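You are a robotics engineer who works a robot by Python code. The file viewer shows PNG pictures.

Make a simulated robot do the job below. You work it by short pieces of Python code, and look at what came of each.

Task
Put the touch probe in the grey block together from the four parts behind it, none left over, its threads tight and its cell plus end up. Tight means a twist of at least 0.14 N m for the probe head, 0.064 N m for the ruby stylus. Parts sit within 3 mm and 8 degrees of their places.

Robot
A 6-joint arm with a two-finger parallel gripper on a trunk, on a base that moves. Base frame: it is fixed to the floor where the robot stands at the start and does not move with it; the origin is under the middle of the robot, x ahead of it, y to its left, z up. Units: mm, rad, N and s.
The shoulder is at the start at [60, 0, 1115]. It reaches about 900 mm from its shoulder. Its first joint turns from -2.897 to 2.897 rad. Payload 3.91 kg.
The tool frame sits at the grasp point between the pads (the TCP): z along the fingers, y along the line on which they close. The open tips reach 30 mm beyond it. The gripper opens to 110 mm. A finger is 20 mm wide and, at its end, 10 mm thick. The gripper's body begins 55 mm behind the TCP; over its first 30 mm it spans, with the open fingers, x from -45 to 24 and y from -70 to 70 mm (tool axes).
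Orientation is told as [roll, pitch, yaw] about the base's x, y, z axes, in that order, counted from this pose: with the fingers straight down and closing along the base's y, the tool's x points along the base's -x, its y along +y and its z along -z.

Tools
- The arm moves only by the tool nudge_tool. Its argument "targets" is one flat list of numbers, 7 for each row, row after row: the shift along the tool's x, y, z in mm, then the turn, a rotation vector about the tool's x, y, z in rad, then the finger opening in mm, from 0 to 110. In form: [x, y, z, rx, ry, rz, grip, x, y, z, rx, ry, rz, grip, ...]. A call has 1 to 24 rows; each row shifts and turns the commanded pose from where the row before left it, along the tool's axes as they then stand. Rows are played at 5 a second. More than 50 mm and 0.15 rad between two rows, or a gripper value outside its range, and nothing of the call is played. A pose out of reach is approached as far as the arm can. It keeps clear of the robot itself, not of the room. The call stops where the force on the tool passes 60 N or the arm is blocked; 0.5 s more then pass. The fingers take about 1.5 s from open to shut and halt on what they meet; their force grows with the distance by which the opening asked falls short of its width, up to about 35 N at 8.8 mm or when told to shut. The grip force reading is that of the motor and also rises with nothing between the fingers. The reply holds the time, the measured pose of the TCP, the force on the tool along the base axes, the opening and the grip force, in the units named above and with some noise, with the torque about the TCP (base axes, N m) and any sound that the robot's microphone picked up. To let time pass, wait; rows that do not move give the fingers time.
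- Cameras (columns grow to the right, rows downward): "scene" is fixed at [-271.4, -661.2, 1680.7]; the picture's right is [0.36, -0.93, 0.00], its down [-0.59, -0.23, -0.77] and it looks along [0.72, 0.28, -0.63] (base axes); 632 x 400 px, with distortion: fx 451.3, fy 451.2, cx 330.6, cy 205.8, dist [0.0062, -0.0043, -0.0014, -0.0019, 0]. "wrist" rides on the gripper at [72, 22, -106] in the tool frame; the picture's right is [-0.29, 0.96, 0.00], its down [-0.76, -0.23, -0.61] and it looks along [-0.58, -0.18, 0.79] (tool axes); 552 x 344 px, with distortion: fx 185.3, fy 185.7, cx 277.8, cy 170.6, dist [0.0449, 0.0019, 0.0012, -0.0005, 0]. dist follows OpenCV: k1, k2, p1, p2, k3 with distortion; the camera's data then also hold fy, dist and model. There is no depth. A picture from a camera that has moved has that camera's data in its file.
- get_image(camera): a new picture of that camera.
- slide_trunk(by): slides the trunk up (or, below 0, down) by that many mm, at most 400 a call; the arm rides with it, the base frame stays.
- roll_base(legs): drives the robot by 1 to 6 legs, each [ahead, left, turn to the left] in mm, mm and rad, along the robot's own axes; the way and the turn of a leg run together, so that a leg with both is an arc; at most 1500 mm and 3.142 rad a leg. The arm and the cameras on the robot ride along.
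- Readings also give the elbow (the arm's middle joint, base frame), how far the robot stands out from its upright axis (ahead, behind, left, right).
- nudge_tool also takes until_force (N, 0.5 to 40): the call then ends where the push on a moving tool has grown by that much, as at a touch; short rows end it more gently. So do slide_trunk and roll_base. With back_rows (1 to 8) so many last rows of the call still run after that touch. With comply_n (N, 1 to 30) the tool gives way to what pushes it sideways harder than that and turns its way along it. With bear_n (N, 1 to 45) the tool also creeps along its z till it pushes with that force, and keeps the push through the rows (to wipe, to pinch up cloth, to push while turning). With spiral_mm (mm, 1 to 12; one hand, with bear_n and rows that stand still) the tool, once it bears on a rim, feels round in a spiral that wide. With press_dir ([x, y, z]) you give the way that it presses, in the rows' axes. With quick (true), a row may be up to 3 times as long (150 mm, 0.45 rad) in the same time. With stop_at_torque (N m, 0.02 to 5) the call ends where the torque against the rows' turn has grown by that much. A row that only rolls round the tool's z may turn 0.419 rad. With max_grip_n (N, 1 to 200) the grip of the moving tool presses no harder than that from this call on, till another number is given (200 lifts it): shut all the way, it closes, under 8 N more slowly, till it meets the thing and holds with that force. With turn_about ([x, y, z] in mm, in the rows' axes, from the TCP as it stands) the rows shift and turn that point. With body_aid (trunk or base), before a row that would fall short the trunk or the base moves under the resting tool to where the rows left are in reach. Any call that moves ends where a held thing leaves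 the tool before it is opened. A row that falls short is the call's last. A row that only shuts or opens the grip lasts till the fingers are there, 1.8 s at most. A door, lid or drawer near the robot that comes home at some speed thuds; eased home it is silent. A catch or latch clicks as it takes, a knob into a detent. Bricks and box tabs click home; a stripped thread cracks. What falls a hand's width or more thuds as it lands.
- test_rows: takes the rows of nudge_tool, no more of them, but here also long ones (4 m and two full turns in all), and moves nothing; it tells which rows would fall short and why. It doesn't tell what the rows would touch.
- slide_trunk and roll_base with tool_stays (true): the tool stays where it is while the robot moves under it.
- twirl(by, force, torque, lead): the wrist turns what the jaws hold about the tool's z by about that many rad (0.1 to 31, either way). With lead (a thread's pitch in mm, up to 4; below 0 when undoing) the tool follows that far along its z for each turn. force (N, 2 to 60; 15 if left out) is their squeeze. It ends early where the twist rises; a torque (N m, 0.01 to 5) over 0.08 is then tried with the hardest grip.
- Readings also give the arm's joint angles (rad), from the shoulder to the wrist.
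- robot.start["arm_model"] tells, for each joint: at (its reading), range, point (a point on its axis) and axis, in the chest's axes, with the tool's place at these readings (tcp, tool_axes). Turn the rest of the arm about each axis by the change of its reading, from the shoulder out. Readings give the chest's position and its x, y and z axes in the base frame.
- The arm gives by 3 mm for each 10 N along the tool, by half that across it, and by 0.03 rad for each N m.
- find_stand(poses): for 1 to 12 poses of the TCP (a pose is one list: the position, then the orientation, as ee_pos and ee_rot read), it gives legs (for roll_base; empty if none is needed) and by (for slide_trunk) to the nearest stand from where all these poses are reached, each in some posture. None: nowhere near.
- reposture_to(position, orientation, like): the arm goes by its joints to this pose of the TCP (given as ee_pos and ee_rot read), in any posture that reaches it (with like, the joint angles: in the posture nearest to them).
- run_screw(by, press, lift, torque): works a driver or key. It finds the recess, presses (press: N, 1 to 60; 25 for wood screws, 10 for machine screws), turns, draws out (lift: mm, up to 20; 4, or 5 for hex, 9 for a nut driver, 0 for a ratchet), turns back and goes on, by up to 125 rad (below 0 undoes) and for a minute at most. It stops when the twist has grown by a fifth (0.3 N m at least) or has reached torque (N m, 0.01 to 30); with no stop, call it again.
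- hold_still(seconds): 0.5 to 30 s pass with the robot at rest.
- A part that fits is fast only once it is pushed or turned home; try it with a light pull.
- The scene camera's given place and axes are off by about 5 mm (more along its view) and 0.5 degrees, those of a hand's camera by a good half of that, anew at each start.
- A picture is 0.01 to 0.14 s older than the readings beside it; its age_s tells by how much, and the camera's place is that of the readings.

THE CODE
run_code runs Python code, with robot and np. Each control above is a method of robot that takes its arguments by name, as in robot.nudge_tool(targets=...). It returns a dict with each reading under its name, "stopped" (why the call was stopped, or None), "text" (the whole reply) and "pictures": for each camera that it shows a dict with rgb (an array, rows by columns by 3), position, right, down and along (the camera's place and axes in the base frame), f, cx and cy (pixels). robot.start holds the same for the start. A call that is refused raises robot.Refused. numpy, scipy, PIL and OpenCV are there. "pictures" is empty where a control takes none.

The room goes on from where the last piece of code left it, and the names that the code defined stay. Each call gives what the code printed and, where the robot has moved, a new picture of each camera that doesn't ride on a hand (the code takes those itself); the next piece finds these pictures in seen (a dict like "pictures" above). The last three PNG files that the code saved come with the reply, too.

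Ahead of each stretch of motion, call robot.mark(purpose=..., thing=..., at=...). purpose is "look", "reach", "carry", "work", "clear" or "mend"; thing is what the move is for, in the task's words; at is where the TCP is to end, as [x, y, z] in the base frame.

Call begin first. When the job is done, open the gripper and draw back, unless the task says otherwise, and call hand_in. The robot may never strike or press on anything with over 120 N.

Request:
begin()

```text
The code runs in /workdir/runs/start0.
t: 0.0
ee_pos: [401.1, 224.6, 1203.2]
ee_rot: [-0.001, 0.001, -0.001]
force: [0.2, 0.4, 0.0]
ft_torque: [-0.01, 0.0, -0.02]
width: 109.9
finger_force: 0.0
joint angles: [-0.581, 0.29, 0.0, 1.382, 0.0, 1.468, 0.581]
elbow: [120.4, 40.6, 1472.5]
trunk travel left (down, up): [-555.0, 35.0]
robot x, y, heading: [-2.7, 2.3, -0.0]
stands out: [454.0, 296.0, 296.0, 296.0]
chest position: [-0.0, 1.1, 1115.4]
chest axes: [[1.0, 0.0, -0.0004], [0.0, 1.0, -0.0009], [0.0004, 0.0009, 1.0]]
at 0 s; pictures: scene
```

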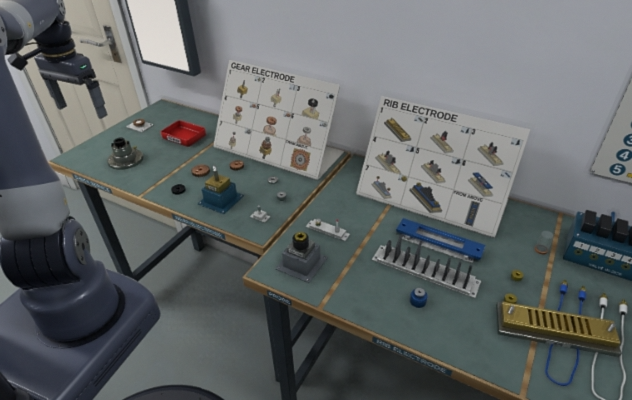

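```python
import numpy as np, cv2
from PIL import Image
print(robot.start.keys())
for k,v in robot.start.items():
    if k!='pictures': print(k, v)
for k,p in robot.start['pictures'].items():
    print(k,{a:(b if a!='rgb' else b.shape) for a,b in p.items()})
p=robot.get_image(camera='scene')
print(p.keys())
rgb=p['pictures']['scene']['rgb']
Image.fromarray(rgb).resize((1896,1200),Image.LANCZOS).save('s.png')
Image.fromarray(rgb[190:310,250:390]).resize((1400,1200),Image.BICUBIC).save('c.png')
w=robot.get_image(camera='wrist')['pictures']['wrist']
Image.fromarray(w['rgb']).resize((1104,688),Image.LANCZOS).save('w.png')
print({a:(b if a!='rgb' else b.shape) for a,b in w.items()})
```

```text
dict_keys(['stopped', 'text', 't', 'ee_pos', 'ee_rot', 'force', 'ft_torque', 'width', 'finger_force', 'joint angles', 'elbow', 'trunk travel left (down, up)', 'robot x, y, heading', 'stands out', 'chest position', 'chest axes', 'pictures', 'arm_model'])
stopped None
text t: 0.0
ee_pos: [401.1, 224.6, 1203.2]
ee_rot: [-0.001, 0.001, -0.001]
force: [0.2, 0.4, 0.0]
ft_torque: [-0.01, 0.0, -0.02]
width: 109.9
finger_force: 0.0
joint angles: [-0.581, 0.29, 0.0, 1.382, 0.0, 1.468, 0.581]
elbow: [120.4, 40.6, 1472.5]
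trunk travel left (down, up): [-555.0, 35.0]
robot x, y, heading: [-2.7, 2.3, -0.0]
stands out: [454.0, 296.0, 296.0, 296.0]
chest position: [-0.0, 1.1, 1115.4]
chest axes: [[1.0, 0.0, -0.0004], [0.0, 1.0, -0.0009], [0.0004, 0.0009, 1.0]]
t 0.0
ee_pos [401.1, 224.6, 1203.2]
ee_rot [-0.001, 0.001, -0.001]
force [0.2, 0.4, 0.0]
ft_torque [-0.01, 0.0, -0.02]
width 109.9
finger_force 0.0
joint angles [-0.581, 0.29, 0.0, 1.382, 0.0, 1.468, 0.581]
elbow [120.4, 40.6, 1472.5]
trunk travel left (down, up) [-555.0, 35.0]
robot x, y, heading [-2.7, 2.3, -0.0]
stands out [454.0, 296.0, 296.0, 296.0]
chest position [-0.0, 1.1, 1115.4]
chest axes [[1.0, 0.0, -0.0004], [0.0, 1.0, -0.0009], [0.0004, 0.0009, 1.0]]
arm_model {'at': [-0.58154, 0.2899, 0.0, 1.383, 0.0, 1.46869, 0.58137], 'range': [[-2.86234, 2.86234], [-1.46608, 2.05949], [0.0, 0.0], [0.03491, 2.6529], [-2.86234, 2.86234], [-2.00713, 2.00713], [-3.00197, 3.00197]], 'point': [[59.7, -0.8, -165.4], [59.6, -1.0, 0.2], [85.6, 16.1, 104.9], [122.4, 40.1, 357.6], [209.2, 97.2, 316.9], [399.2, 222.1, 293.8], [399.2, 222.1, 223.8]], 'axis': [[0.0004, 0.0009, -1.0], [-0.5493, 0.8356, 0.0005], [0.0, 0.0, 0.0], [-0.5493, 0.8356, 0.0005], [0.8313, 0.5465, -0.1011], [-0.5493, 0.8356, 0.0005], [0.0004, 0.0009, -1.0]], 'slides': [False, False, False, False, False, False, False], 'tcp': [399.3, 222.2, 88.8], 'tool_axes': [[-1.0, 0.0, -0.0004], [0.0, 1.0, 0.0009], [0.0004, 0.0009, -1.0]]}
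scene {'position': array([-271.4, -661.2, 1680.7]), 'right': array([ 0.3617, -0.9323,  0.    ]), 'down': array([-0.5916, -0.2295, -0.7729]), 'along': array([ 0.7206,  0.2795, -0.6345]), 'f': 451.3, 'cx': 330.6, 'cy': 205.8, 'fy': 451.2, 'dist': array([ 0.0062, -0.0043, -0.0014, -0.0019,  0.    ]), 'model': 'radial', 'age_s': 0.081, 'rgb': (400, 632, 3)}
wrist {'position': array([ 328. ,  246.8, 1308.7]), 'right': array([2.893e-01, 9.572e-01, 3.000e-04]), 'down': array([ 0.7612, -0.2303,  0.6063]), 'along': array([ 0.5804, -0.1752, -0.7953]), 'f': 185.3, 'cx': 277.8, 'cy': 170.6, 'fy': 185.7, 'dist': array([ 0.0449,  0.0019,  0.0012, -0.0005,  0.    ]), 'model': 'radial', 'age_s': 0.03, 'rgb': (344, 552, 3)}
dict_keys(['stopped', 'text', 'taken', 'pictures'])
{'position': array([ 328. ,  246.8, 1308.7]), 'right': array([2.893e-01, 9.572e-01, 3.000e-04]), 'down': array([ 0.7612, -0.2303,  0.6063]), 'along': array([ 0.5804, -0.1752, -0.7953]), 'f': 185.3, 'cx': 277.8, 'cy': 170.6, 'fy': 185.7, 'dist': array([ 0.0449,  0.0019,  0.0012, -0.0005,  0.    ]), 'model': 'radial', 'age_s': 0.03, 'rgb': (344, 552, 3)}
at 0 s; pictures: s.png, c.png, w.png
```

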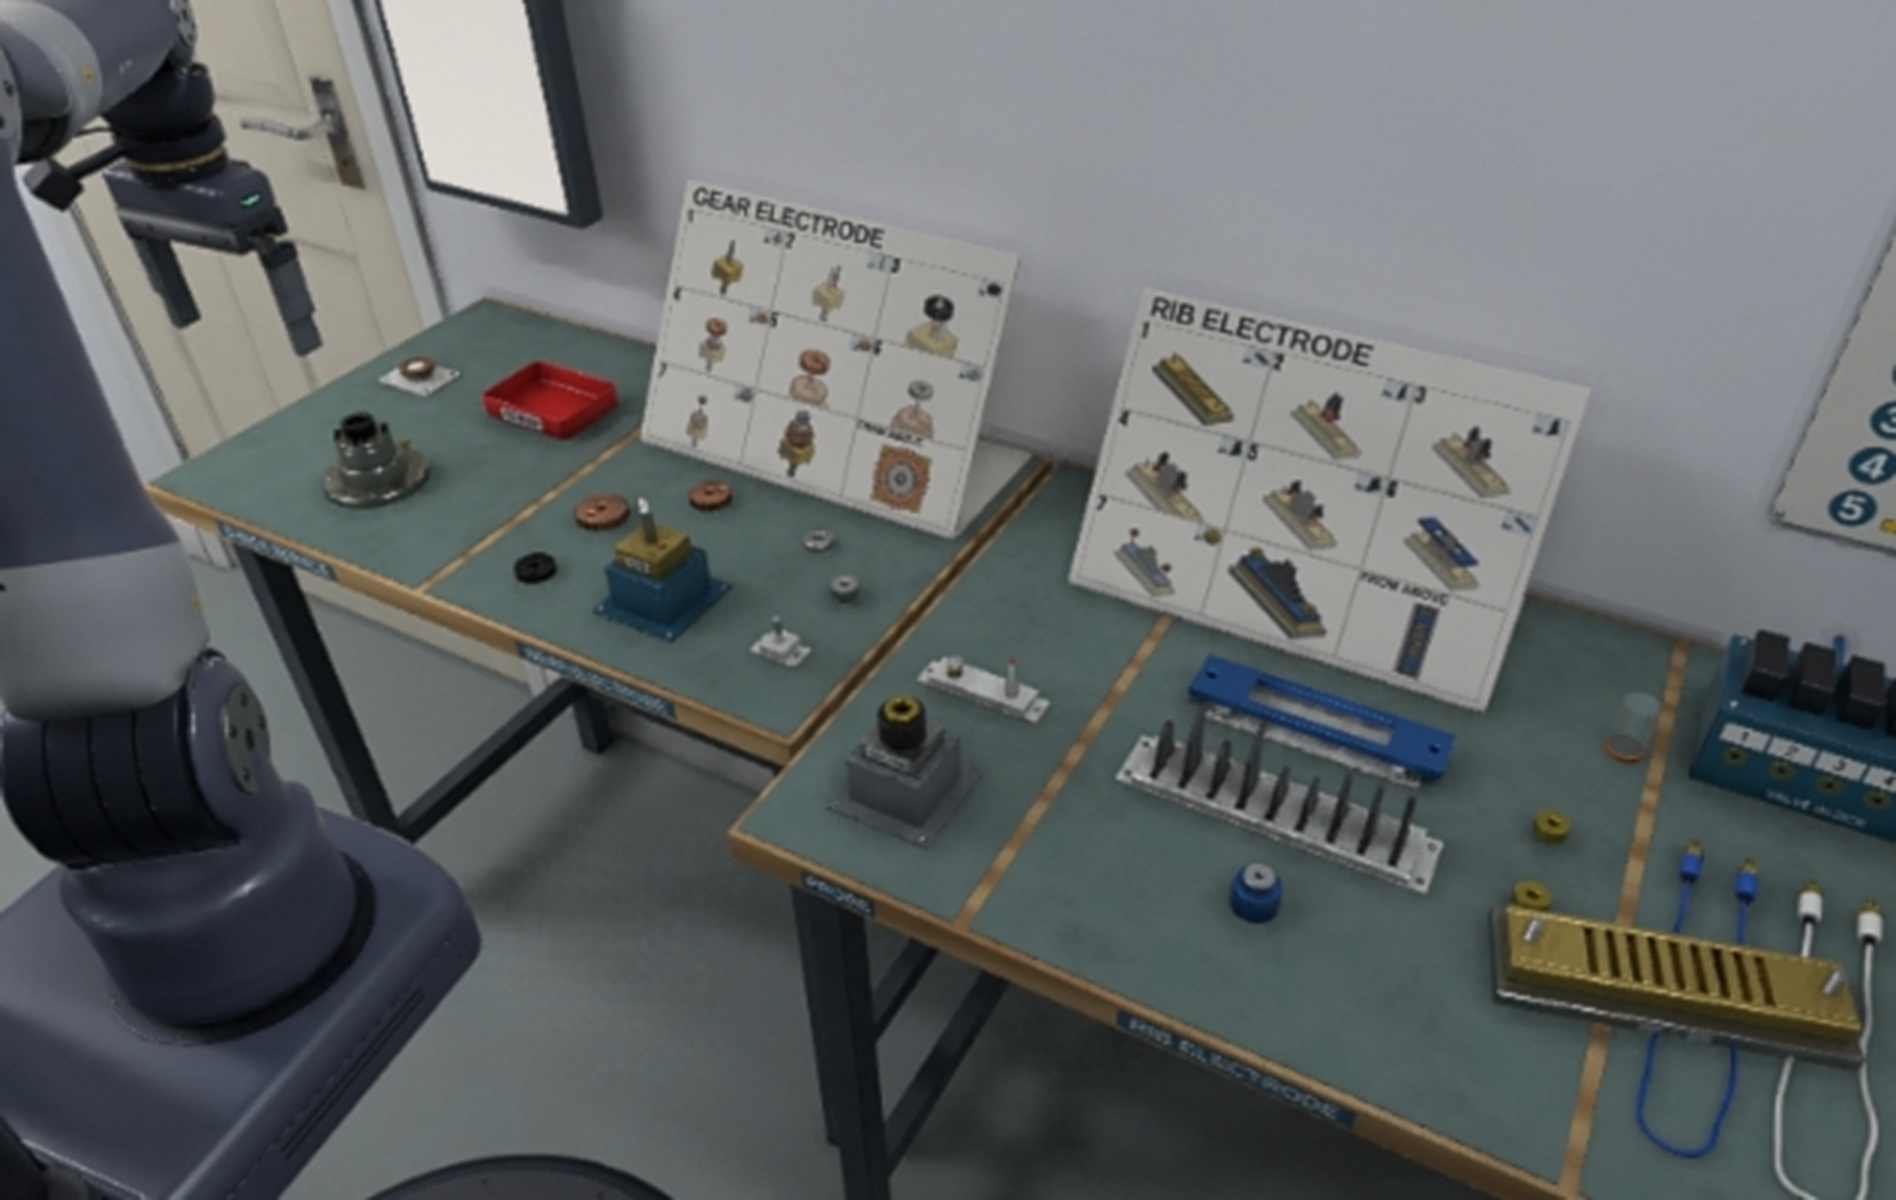

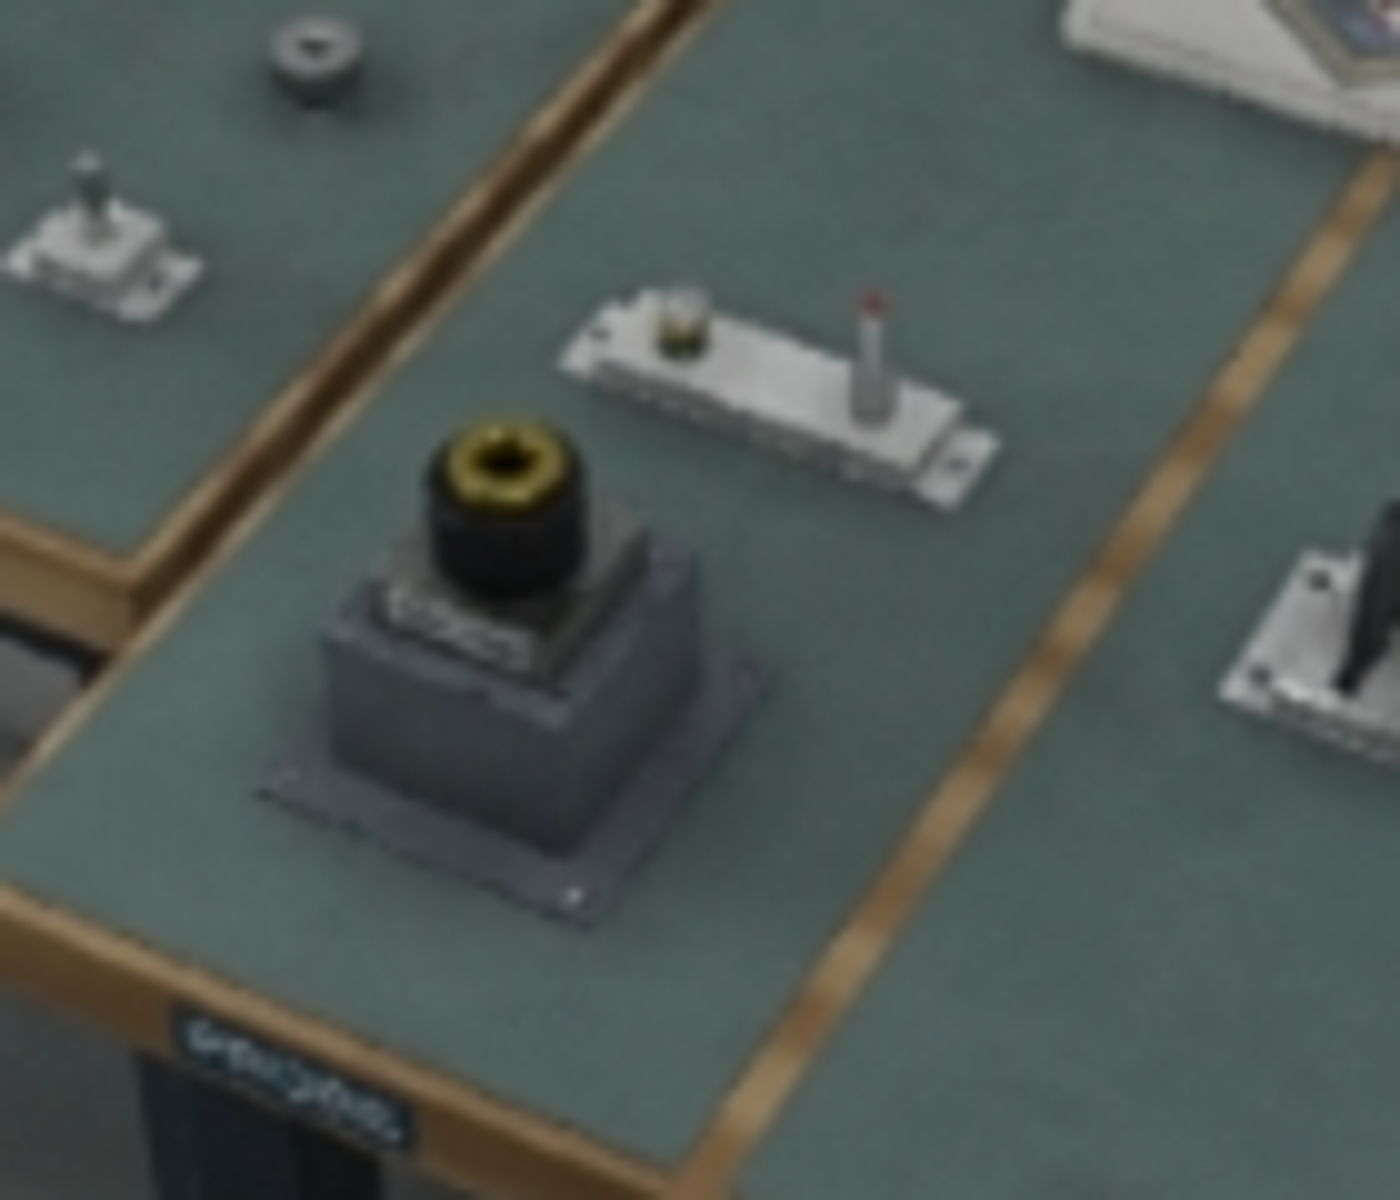

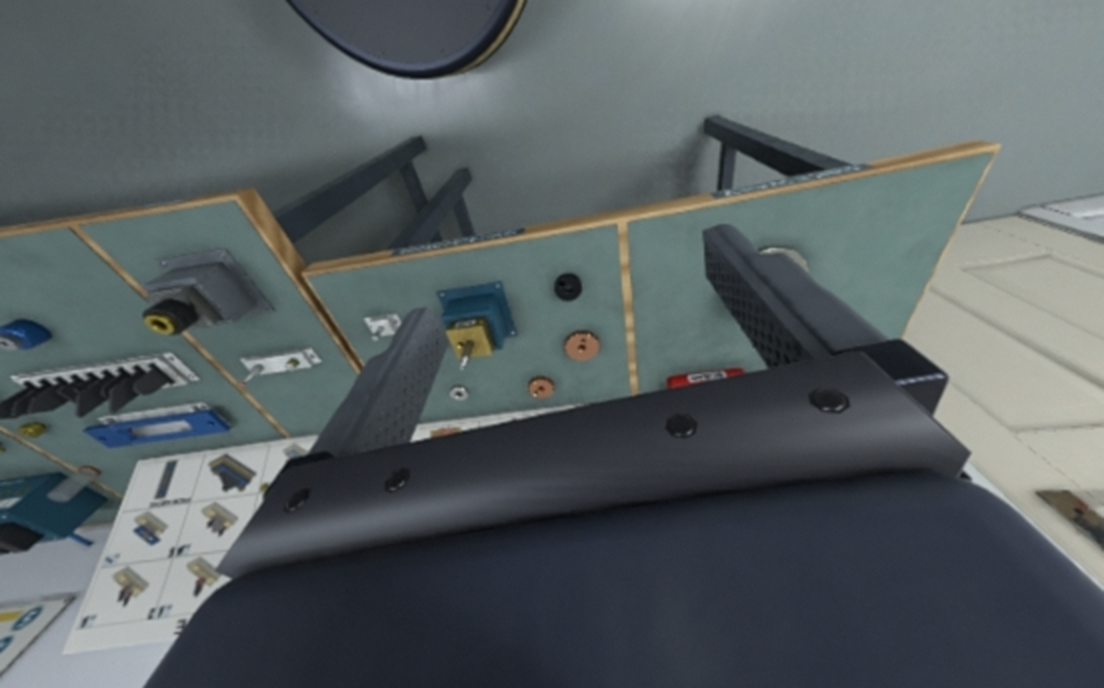

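```python
def grab(cam,n=8):
    ps=[robot.get_image(camera=cam)['pictures'][cam] for i in range(n)]
    p=dict(ps[-1]); p['rgb']=np.mean([q['rgb'].astype(float) for q in ps],0)
    for k in ['position','right','down','along']:
        p[k]=np.mean([q[k] for q in ps],0)
    return p
def crop(p,x0,y0,x1,y1,s,name,gamma=1.0,grid=False):
    a=p['rgb'][y0:y1,x0:x1].astype(np.float32)/255
    a=cv2.resize(a,None,fx=s,fy=s,interpolation=cv2.INTER_CUBIC)
    a=(np.clip(a,0,1)**gamma*255).astype(np.uint8)
    if grid:
        a=np.ascontiguousarray(a)
        st=grid
        for x in range((x0//st+1)*st,x1,st):
            X=int((x-x0+.5)*s); cv2.line(a,(X,0),(X,10),(255,255,0),1); cv2.putText(a,str(x),(X-12,24),0,0.4,(255,255,0),1)
        for y in range((y0//st+1)*st,y1,st):
            Y=int((y-y0+.5)*s); cv2.line(a,(0,Y),(10,Y),(255,255,0),1); cv2.putText(a,str(y),(12,Y+4),0,0.4,(255,255,0),1)
    Image.fromarray(a).save(name); return a
def Kof(p): return np.array([[p['f'],0,p['cx']],[0,p.get('fy',p['f']),p['cy']],[0,0,1]])
def Rof(p):
    R=np.array([p['right'],p['down'],p['along']],float); u,s,vt=np.linalg.svd(R); return u@vt
def ray(p,u,v):
    q=cv2.undistortPointsIter(np.array([[[u,v]]],float),Kof(p),np.array(p['dist'],float),None,None,(3,100,1e-9))[0,0]
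    d=Rof(p).T@np.array([q[0],q[1],1]); return np.array(p['position'],float),d/np.linalg.norm(d)
def proj(p,X):
    X=np.atleast_2d(np.array(X,float)); R=Rof(p)
    Y=(X-p['position'])@R.T
    return cv2.projectPoints(Y,np.zeros(3),np.zeros(3),Kof(p),np.array(p['dist'],float))[0][:,0]
def onz(p,u,v,z):
    o,d=ray(p,u,v); return o+d*(z-o[2])/d[2]
def tri(obs):
    A=np.zeros((3,3));b=np.zeros(3);rs=[ray(*o) for o in obs]
    for o,d in rs:
        M=np.eye(3)-np.outer(d,d);A+=M;b+=M@o
    X=np.linalg.solve(A,b)
    return X,[float(np.linalg.norm(np.cross(X-o,d))) for o,d in rs]
S0=grab('scene',16); W0=grab('wrist',16)
crop(S0,265,195,365,295,12,'a.png',0.8,10)
crop(W0,0,80,180,240,7,'b.png',0.8,10)
crop(S0,380,200,580,330,7,'c.png',0.8,10)
```

```text
at 0 s; pictures: a.png, b.png, c.png
```

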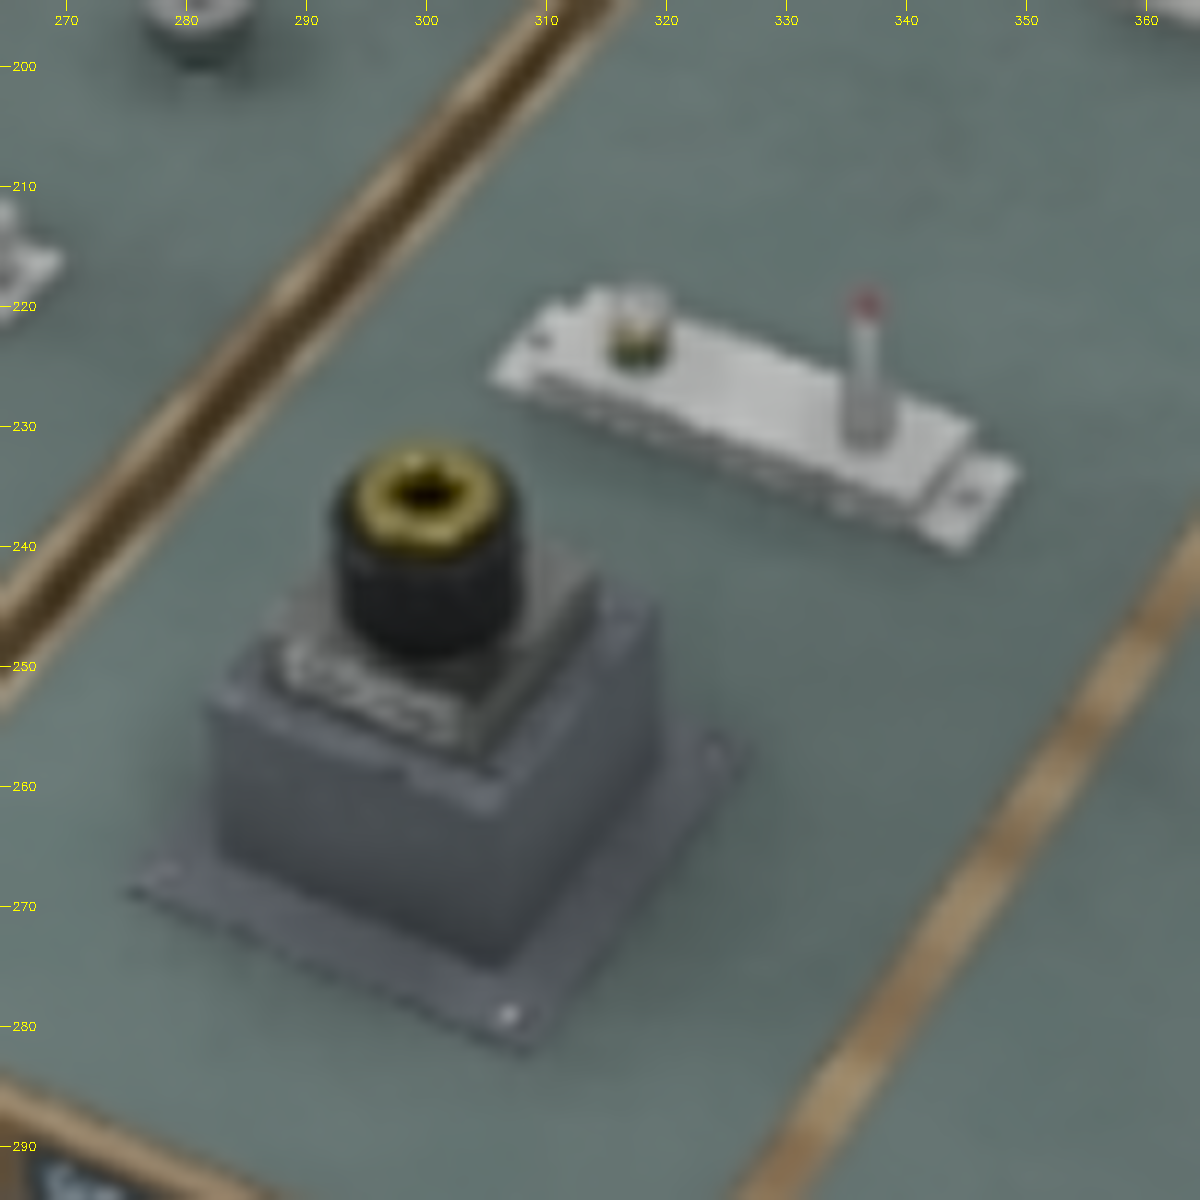

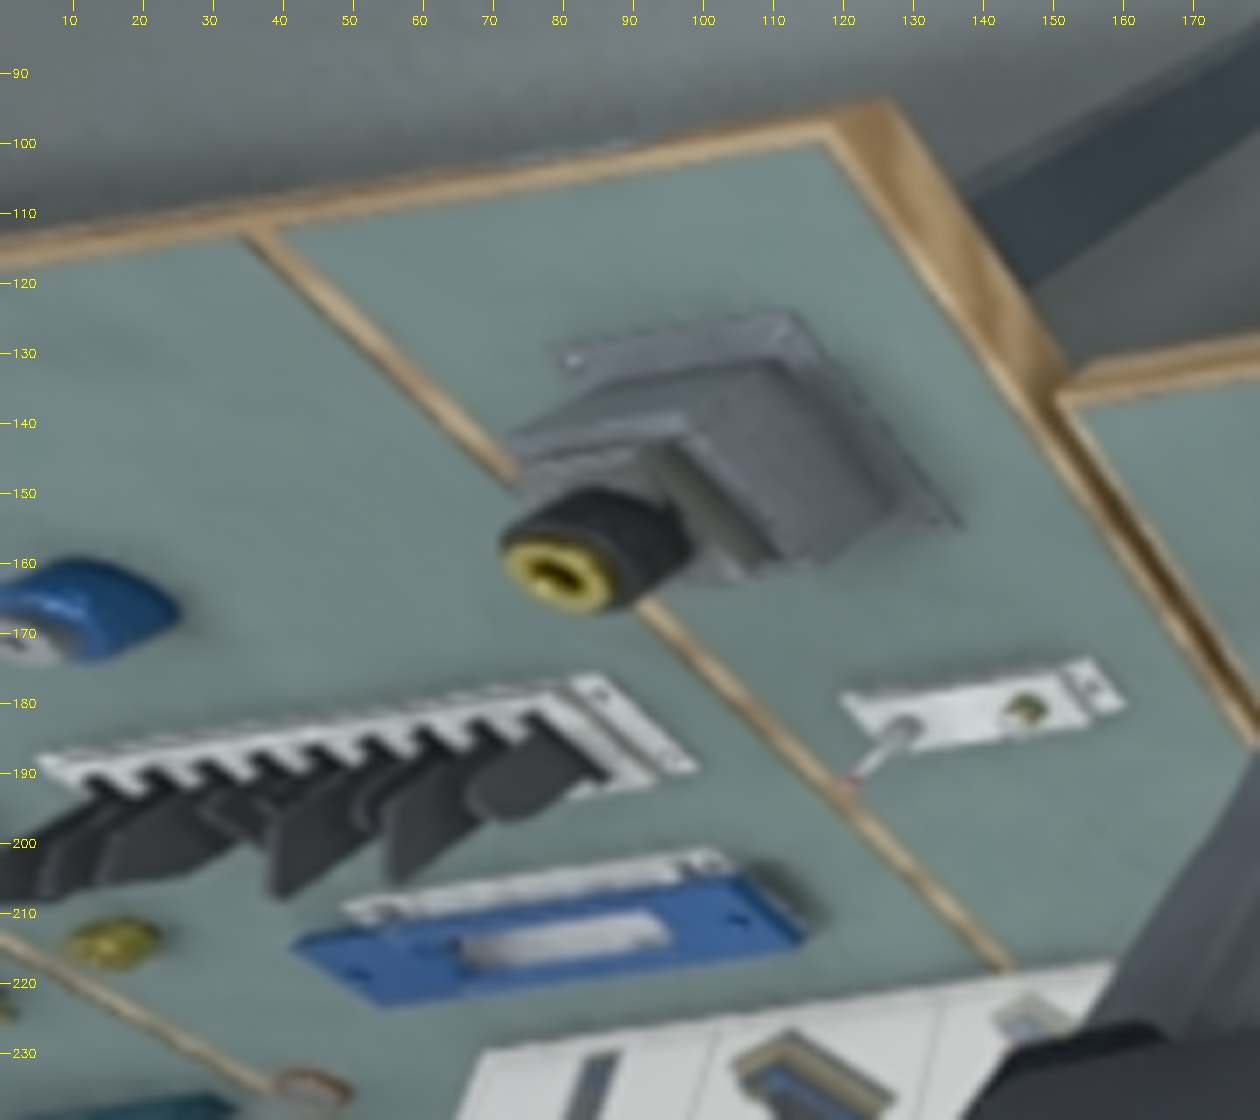

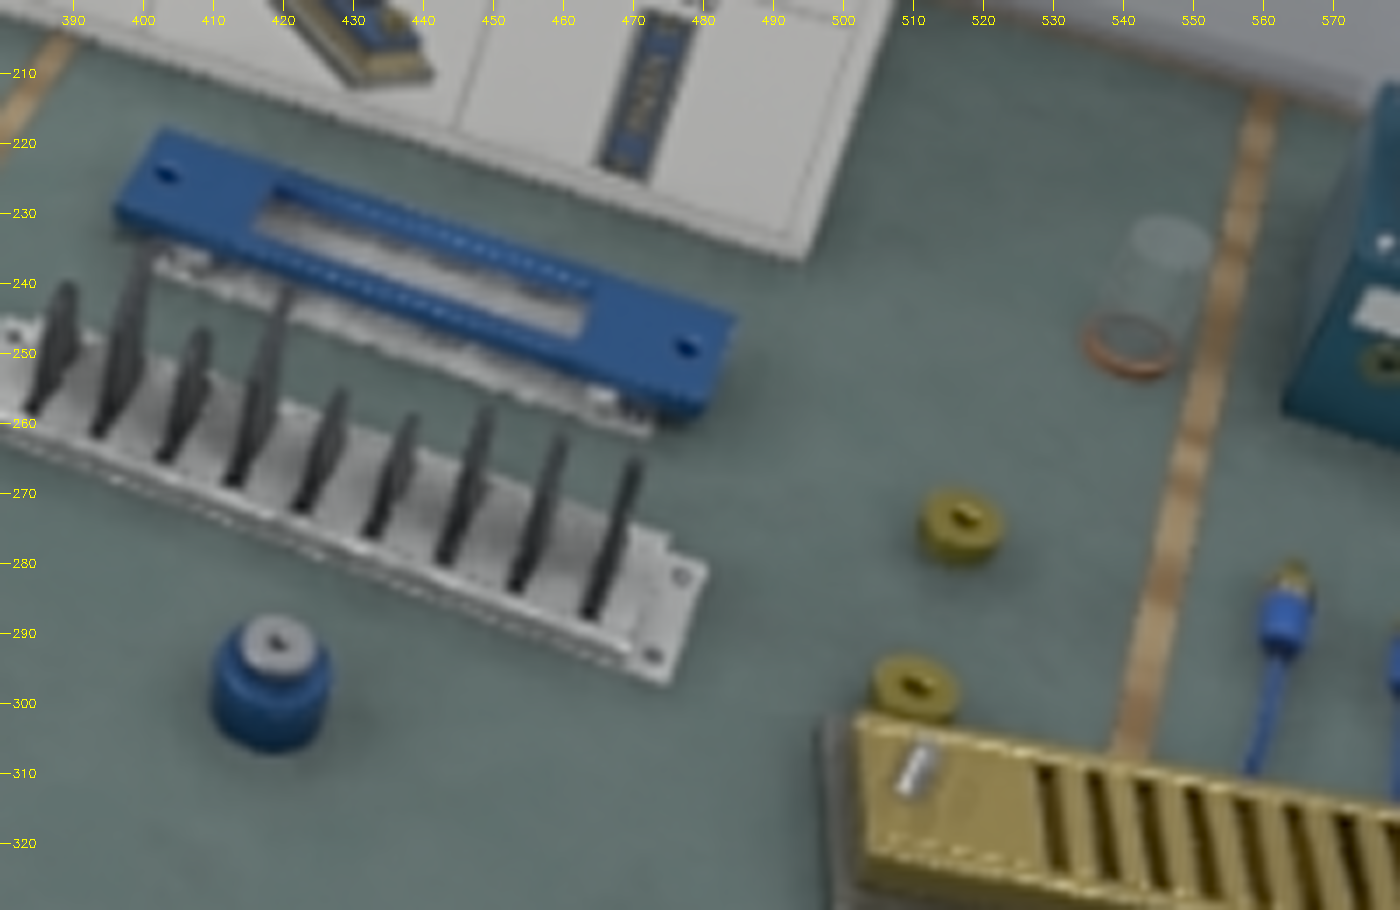

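```python
np.set_printoptions(precision=1,suppress=True)
print('body top',tri([(S0,300.1,235.6),(W0,79.2,161.6)]))
print('ruby',tri([(S0,336.7,219.9),(W0,120.9,191.5)]))
print('stylus base',tri([(S0,336.7,230.5),(W0,128.6,183.6)]))
print('cell base',tri([(S0,317.6,223.6),(W0,146.4,180.8)]))
print('head top',tri([(S0,419.3,291.5),(W0,1.5,171.2)]))
print('plate corner',tri([(S0,275,268.7),(W0,112.3,124)]))
print('plate corner2',tri([(S0,308.5,282.3),(W0,78,129.5)]))
print('table corner',tri([(S0,243.5,277),(W0,117.5,97)]))
print('screw rack',tri([(S0,309.5,223),(W0,155.5,177.6)]))
print('blue plate hole',tri([(S0,403.3,224.6),(W0,105,211)]))
print('blue plate hole2',tri([(S0,477.7,249.3),(W0,50.7,218.7)]))
print('cap ring',tri([(S0,541,249),(W0,44,235.5)]))
```

```text
body top (array([ 450.8, -297.9,  919.6]), [5.508665015563681, 5.508665015563963])
ruby (array([ 586.3, -343.8,  875. ]), [4.927863850303442, 4.927863850303292])
stylus base (array([ 586. , -344.4,  837.3]), [4.457282839220615, 4.457282839220598])
cell base (array([ 593.4, -284.1,  836.6]), [4.991167190122261, 4.991167190122363])
head top (array([ 438.7, -604.9,  855.8]), [5.309445133177236, 5.309445133177208])
plate corner (array([ 407.8, -242.4,  823.8]), [5.045072068421316, 5.04507206842124])
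plate corner2 (array([ 397.1, -339.9,  823.2]), [5.285554430435804, 5.285554430435549])
table corner (array([ 356.3, -178.5,  819.6]), [6.2018477385584685, 6.201847738558335])
screw rack (array([ 596. , -257.7,  827.6]), [5.602932421509767, 5.602932421509841])
blue plate hole (array([ 667.5, -510.9,  843.6]), [5.295249062425325, 5.29524906242542])
blue plate hole2 (array([ 643.9, -715.7,  842.9]), [5.328488247537798, 5.328488247537816])
cap ring (array([ 728.1, -874.9,  823.7]), [4.672953913252227, 4.672953913252429])
at 0 s; pictures: none, as the robot has not moved
```

```python
for uv in [(243.5,277),(320,310),(420,353),(522,397)]: print('edge',onz(S0,*uv,820))
for z in [800,850,900,950]: print('trunk',z,onz(S0,159,308,z),onz(S0,108,270,z))
print('cap',onz(S0,540.7,249,822),'head',onz(S0,419.3,291.5,856))
print('board',onz(S0,357,194,820),onz(S0,494,237,820))
print('base edge',[onz(S0,u,v,z) for (u,v) in [(175,385)] for z in (100,200,300)])
print('leg foot wrist',onz(W0,210,70,0),onz(W0,232,86,0))
poses=[[451,-298,930,0,0,0],[451,-298,1050,0,0,0],[593,-284,850,0,0,0],[586,-344,850,0,0,0],[439,-605,850,0,0,0],[728,-875,860,0,0,0],[728,-875,960,0,0,0]]
print(robot.find_stand(poses=poses)['text'])
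crop(W0,0,0,300,200,5,'b.png',0.7,20)
```

```text
edge [ 362.9 -179.9  820. ]
edge [ 337.7 -398.4  820. ]
edge [ 309.9 -642.3  820. ]
edge [ 285.6 -852.9  820. ]
trunk 800 [217.7 -29.  800. ] [271.2 172.8 800. ]
trunk 850 [189.9 -64.9 850. ] [240.4 125.4 850. ]
trunk 900 [ 162.2 -100.8  900. ] [209.6  78.1 900. ]
trunk 950 [ 134.4 -136.7  950. ] [178.8  30.7 950. ]
cap [ 737. -876.  822.] head [ 445.4 -606.   856. ]
board [ 789.5 -337.6  820. ] [ 742.5 -754.3  820. ]
base edge [array([335.6, 193.3, 100. ]), array([297.2, 139.3, 200. ]), array([258.8,  85.2, 300. ])]
leg foot wrist [ 411.1 -217.1    0. ] [ 531.9 -127.     0. ]
legs: [[150.0, -675.0, 0.0]]
by: 0.0
at 0 s; pictures: scene, b.png
```

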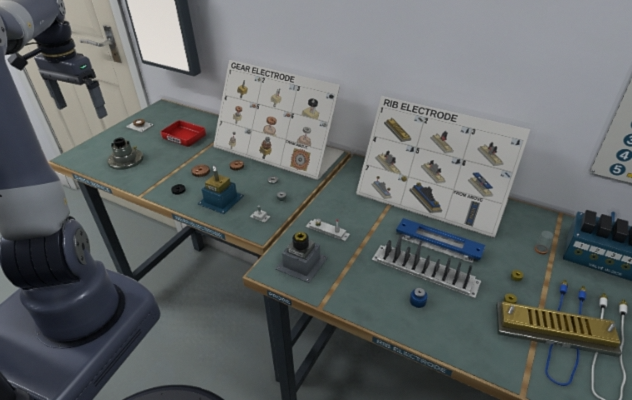

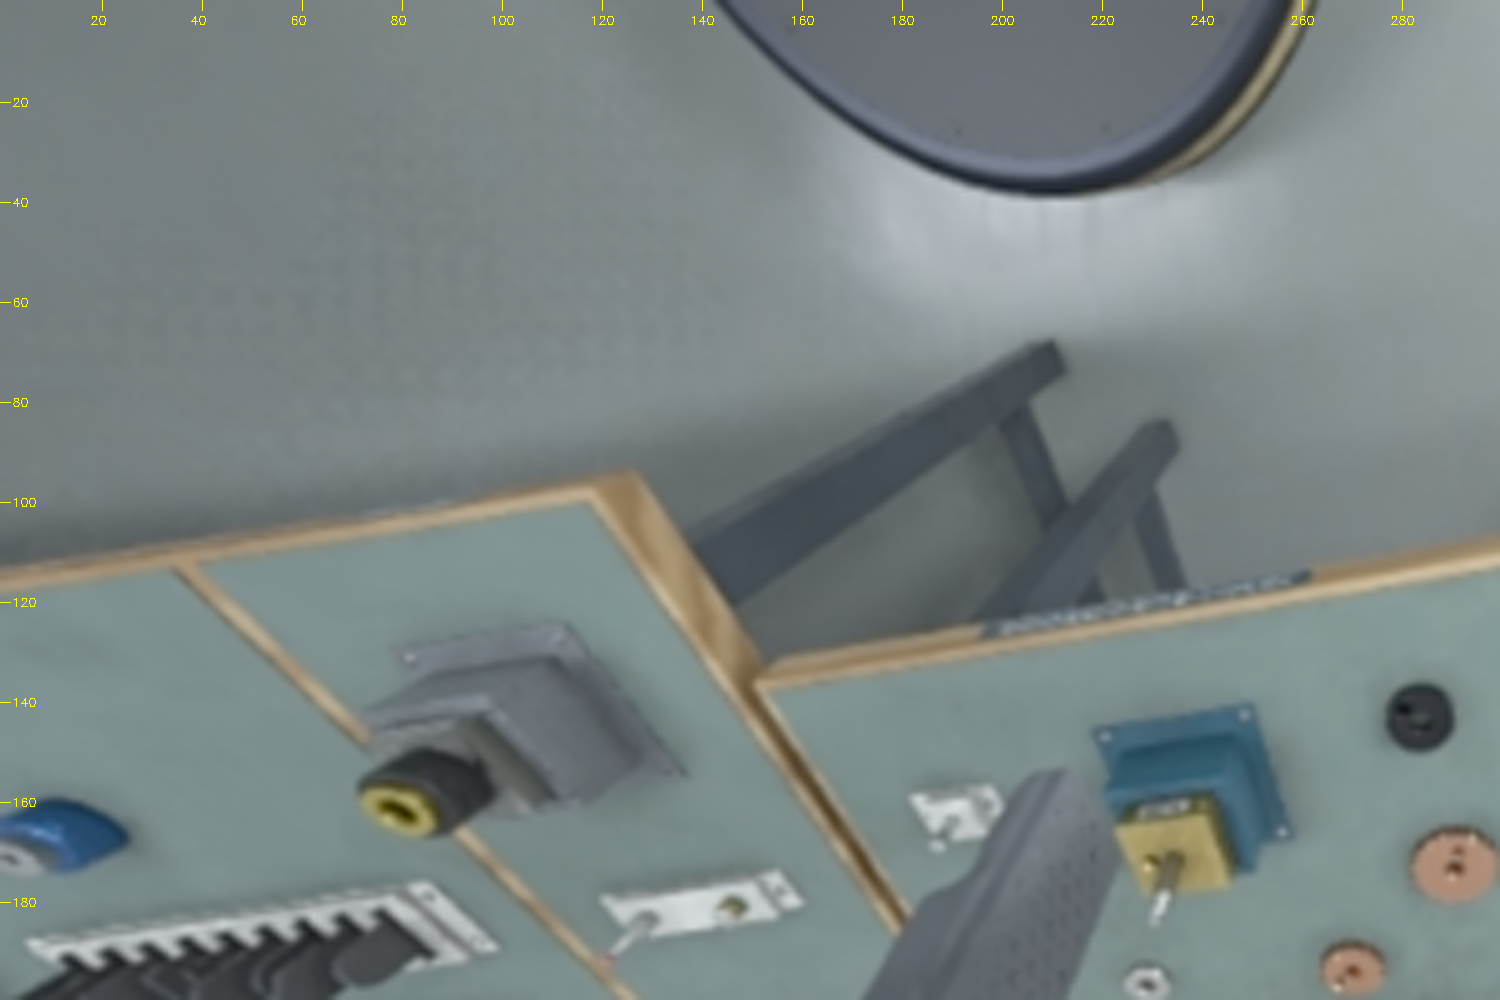

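```python
for z in [800,850,880,900,950]: print(z,proj(S0,[60,0,z]),proj(S0,[180,-100,z]),proj(S0,[180,100,z]))
crop(S0,0,200,200,400,6,'a.png',0.6,10)
```

```text
800 [[101.6 358.9]] [[174.1 329.3]] [[104.9 304.2]]
850 [[ 93.9 345.6]] [[169.2 315.9]] [[ 98.2 290.7]]
880 [[ 89.  337.2]] [[166.1 307.5]] [[ 93.9 282.2]]
900 [[ 85.7 331.4]] [[164.  301.7]] [[ 91.  276.4]]
950 [[ 76.9 316.2]] [[158.4 286.4]] [[ 83.3 261.2]]
at 0 s; pictures: a.png
```

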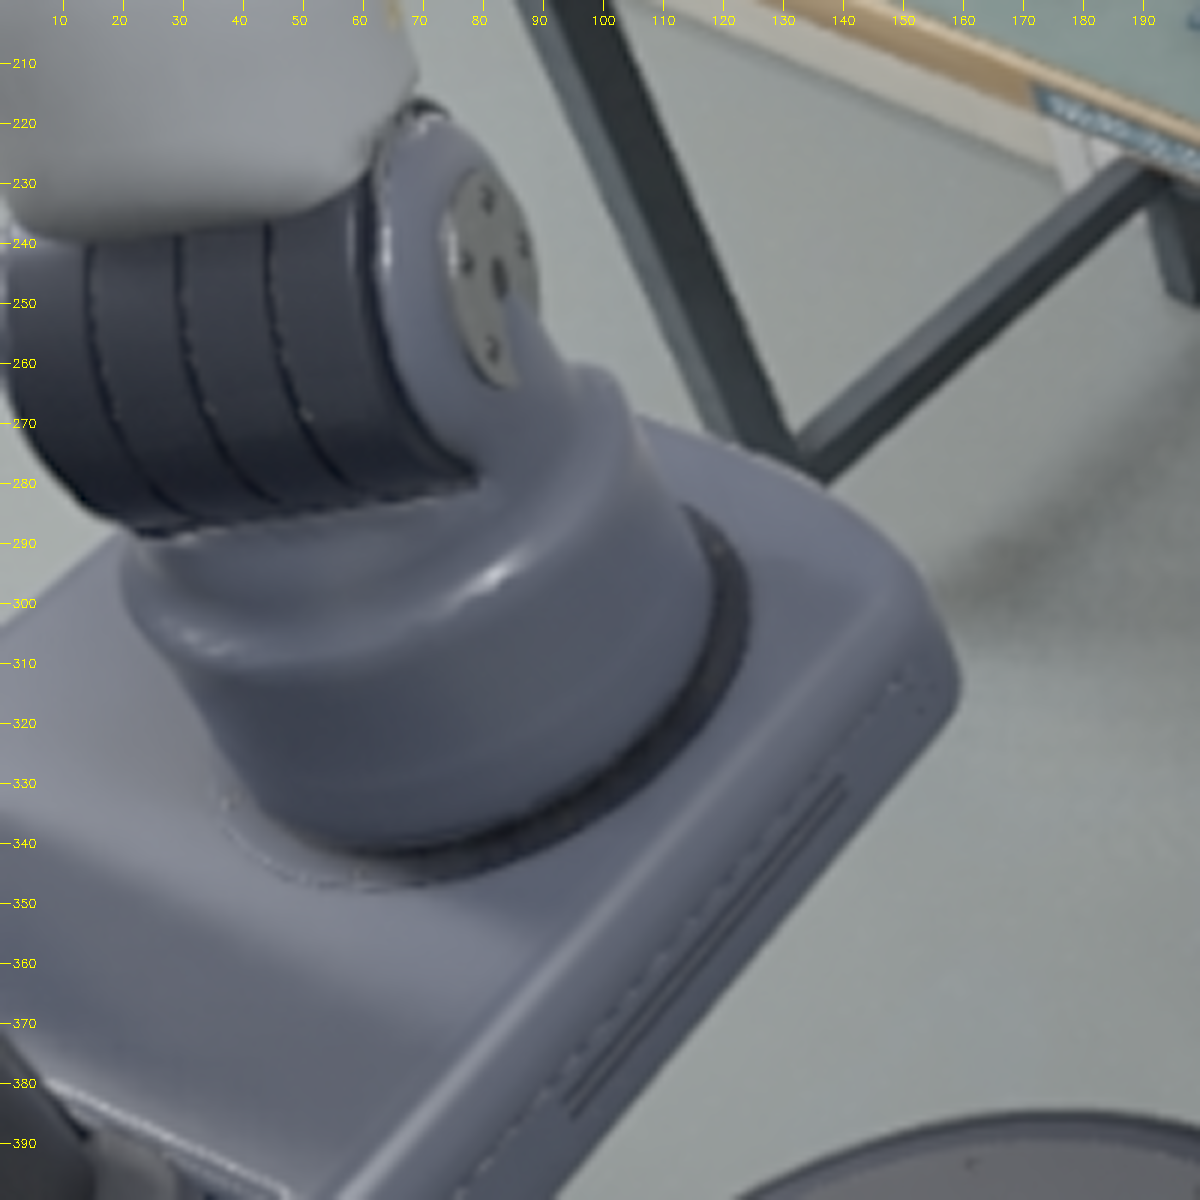

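```python
robot.mark(purpose='reach',thing='cell',at=[461,-455,1203])
r=robot.roll_base(legs=[[60,-680,0]])
print(r['text'])
W1=grab('wrist',12); S1=grab('scene',12)
crop(W1,0,0,552,344,3,'a.png',0.8,20)
```

```text
t: 3.9
ee_pos: [458.1, -474.2, 1202.7]
ee_rot: [-0.003, 0.0, -0.019]
force: [-0.5, 0.4, 0.6]
ft_torque: [-0.01, -0.07, 0.04]
width: 109.9
finger_force: 0.1
joint angles: [-0.583, 0.29, 0.0, 1.382, 0.0, 1.47, 0.583]
elbow: [178.4, -651.8, 1474.6]
trunk travel left (down, up): [-555.0, 35.0]
robot x, y, heading: [55.1, -692.3, -0.02]
stands out: [453.0, 296.0, 296.0, 296.0]
chest position: [54.8, -689.2, 1113.7]
chest axes: [[0.9998, -0.0179, -0.0003], [0.0179, 0.9998, -0.0011], [0.0004, 0.0011, 1.0]]
at 4 s; pictures: scene, a.png
```

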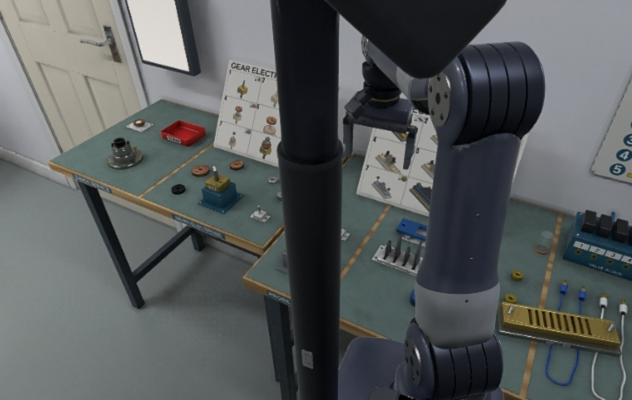

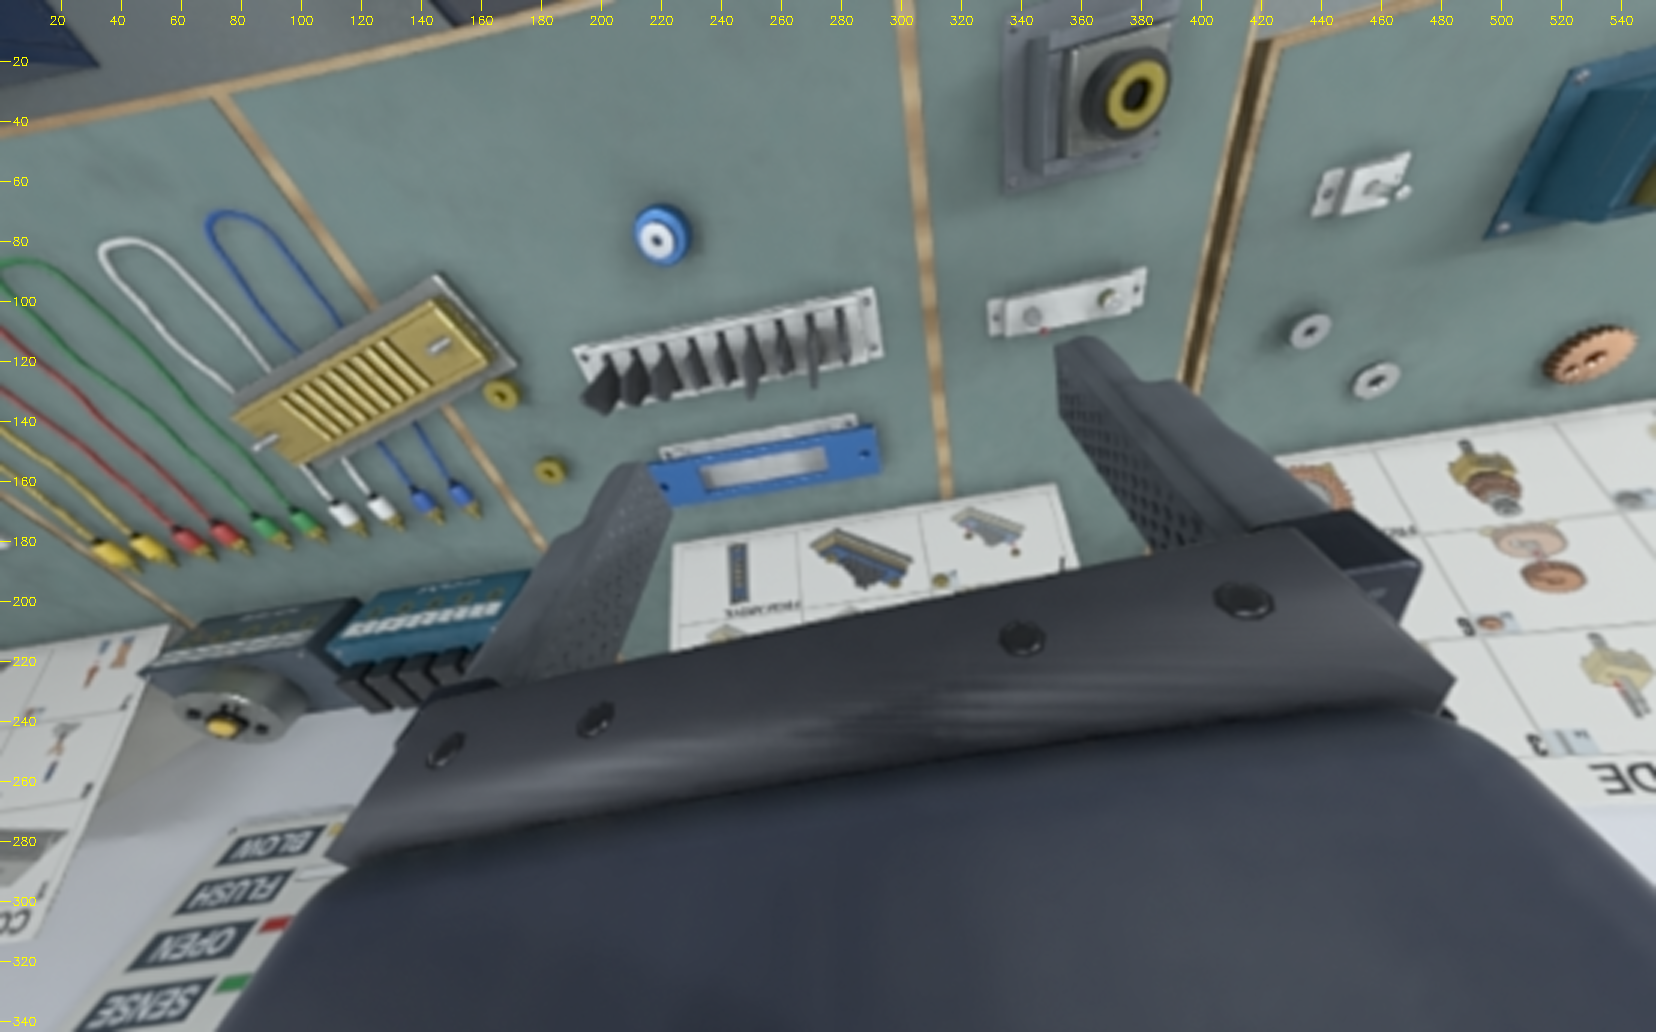

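```python
crop(W1,320,0,400,125,10,'a.png',0.9,10)
crop(W1,195,55,245,105,16,'b.png',0.9,10)
from scipy.spatial.transform import Rotation as Rot
R0=np.diag([-1.,1,-1])
def Rtool(rpy): return Rot.from_euler('xyz',rpy).as_matrix()@R0
ps=[robot.get_image(camera='wrist')['pictures']['wrist'] for i in range(5)]
for q in ps: print(q['position'],np.round(q['along'],4).tolist())
print(robot.get_image(camera='wrist')['text'])
```

```text
[ 386.  -449.3 1308.3] [0.5775, -0.1878, -0.7945]
[ 386.  -449.3 1308.3] [0.5775, -0.1878, -0.7945]
[ 386.  -449.3 1308.3] [0.5775, -0.1878, -0.7945]
[ 386.  -449.3 1308.3] [0.5775, -0.1878, -0.7945]
[ 386.  -449.3 1308.3] [0.5775, -0.1878, -0.7945]
taken
at 4 s; pictures: a.png, b.png
```

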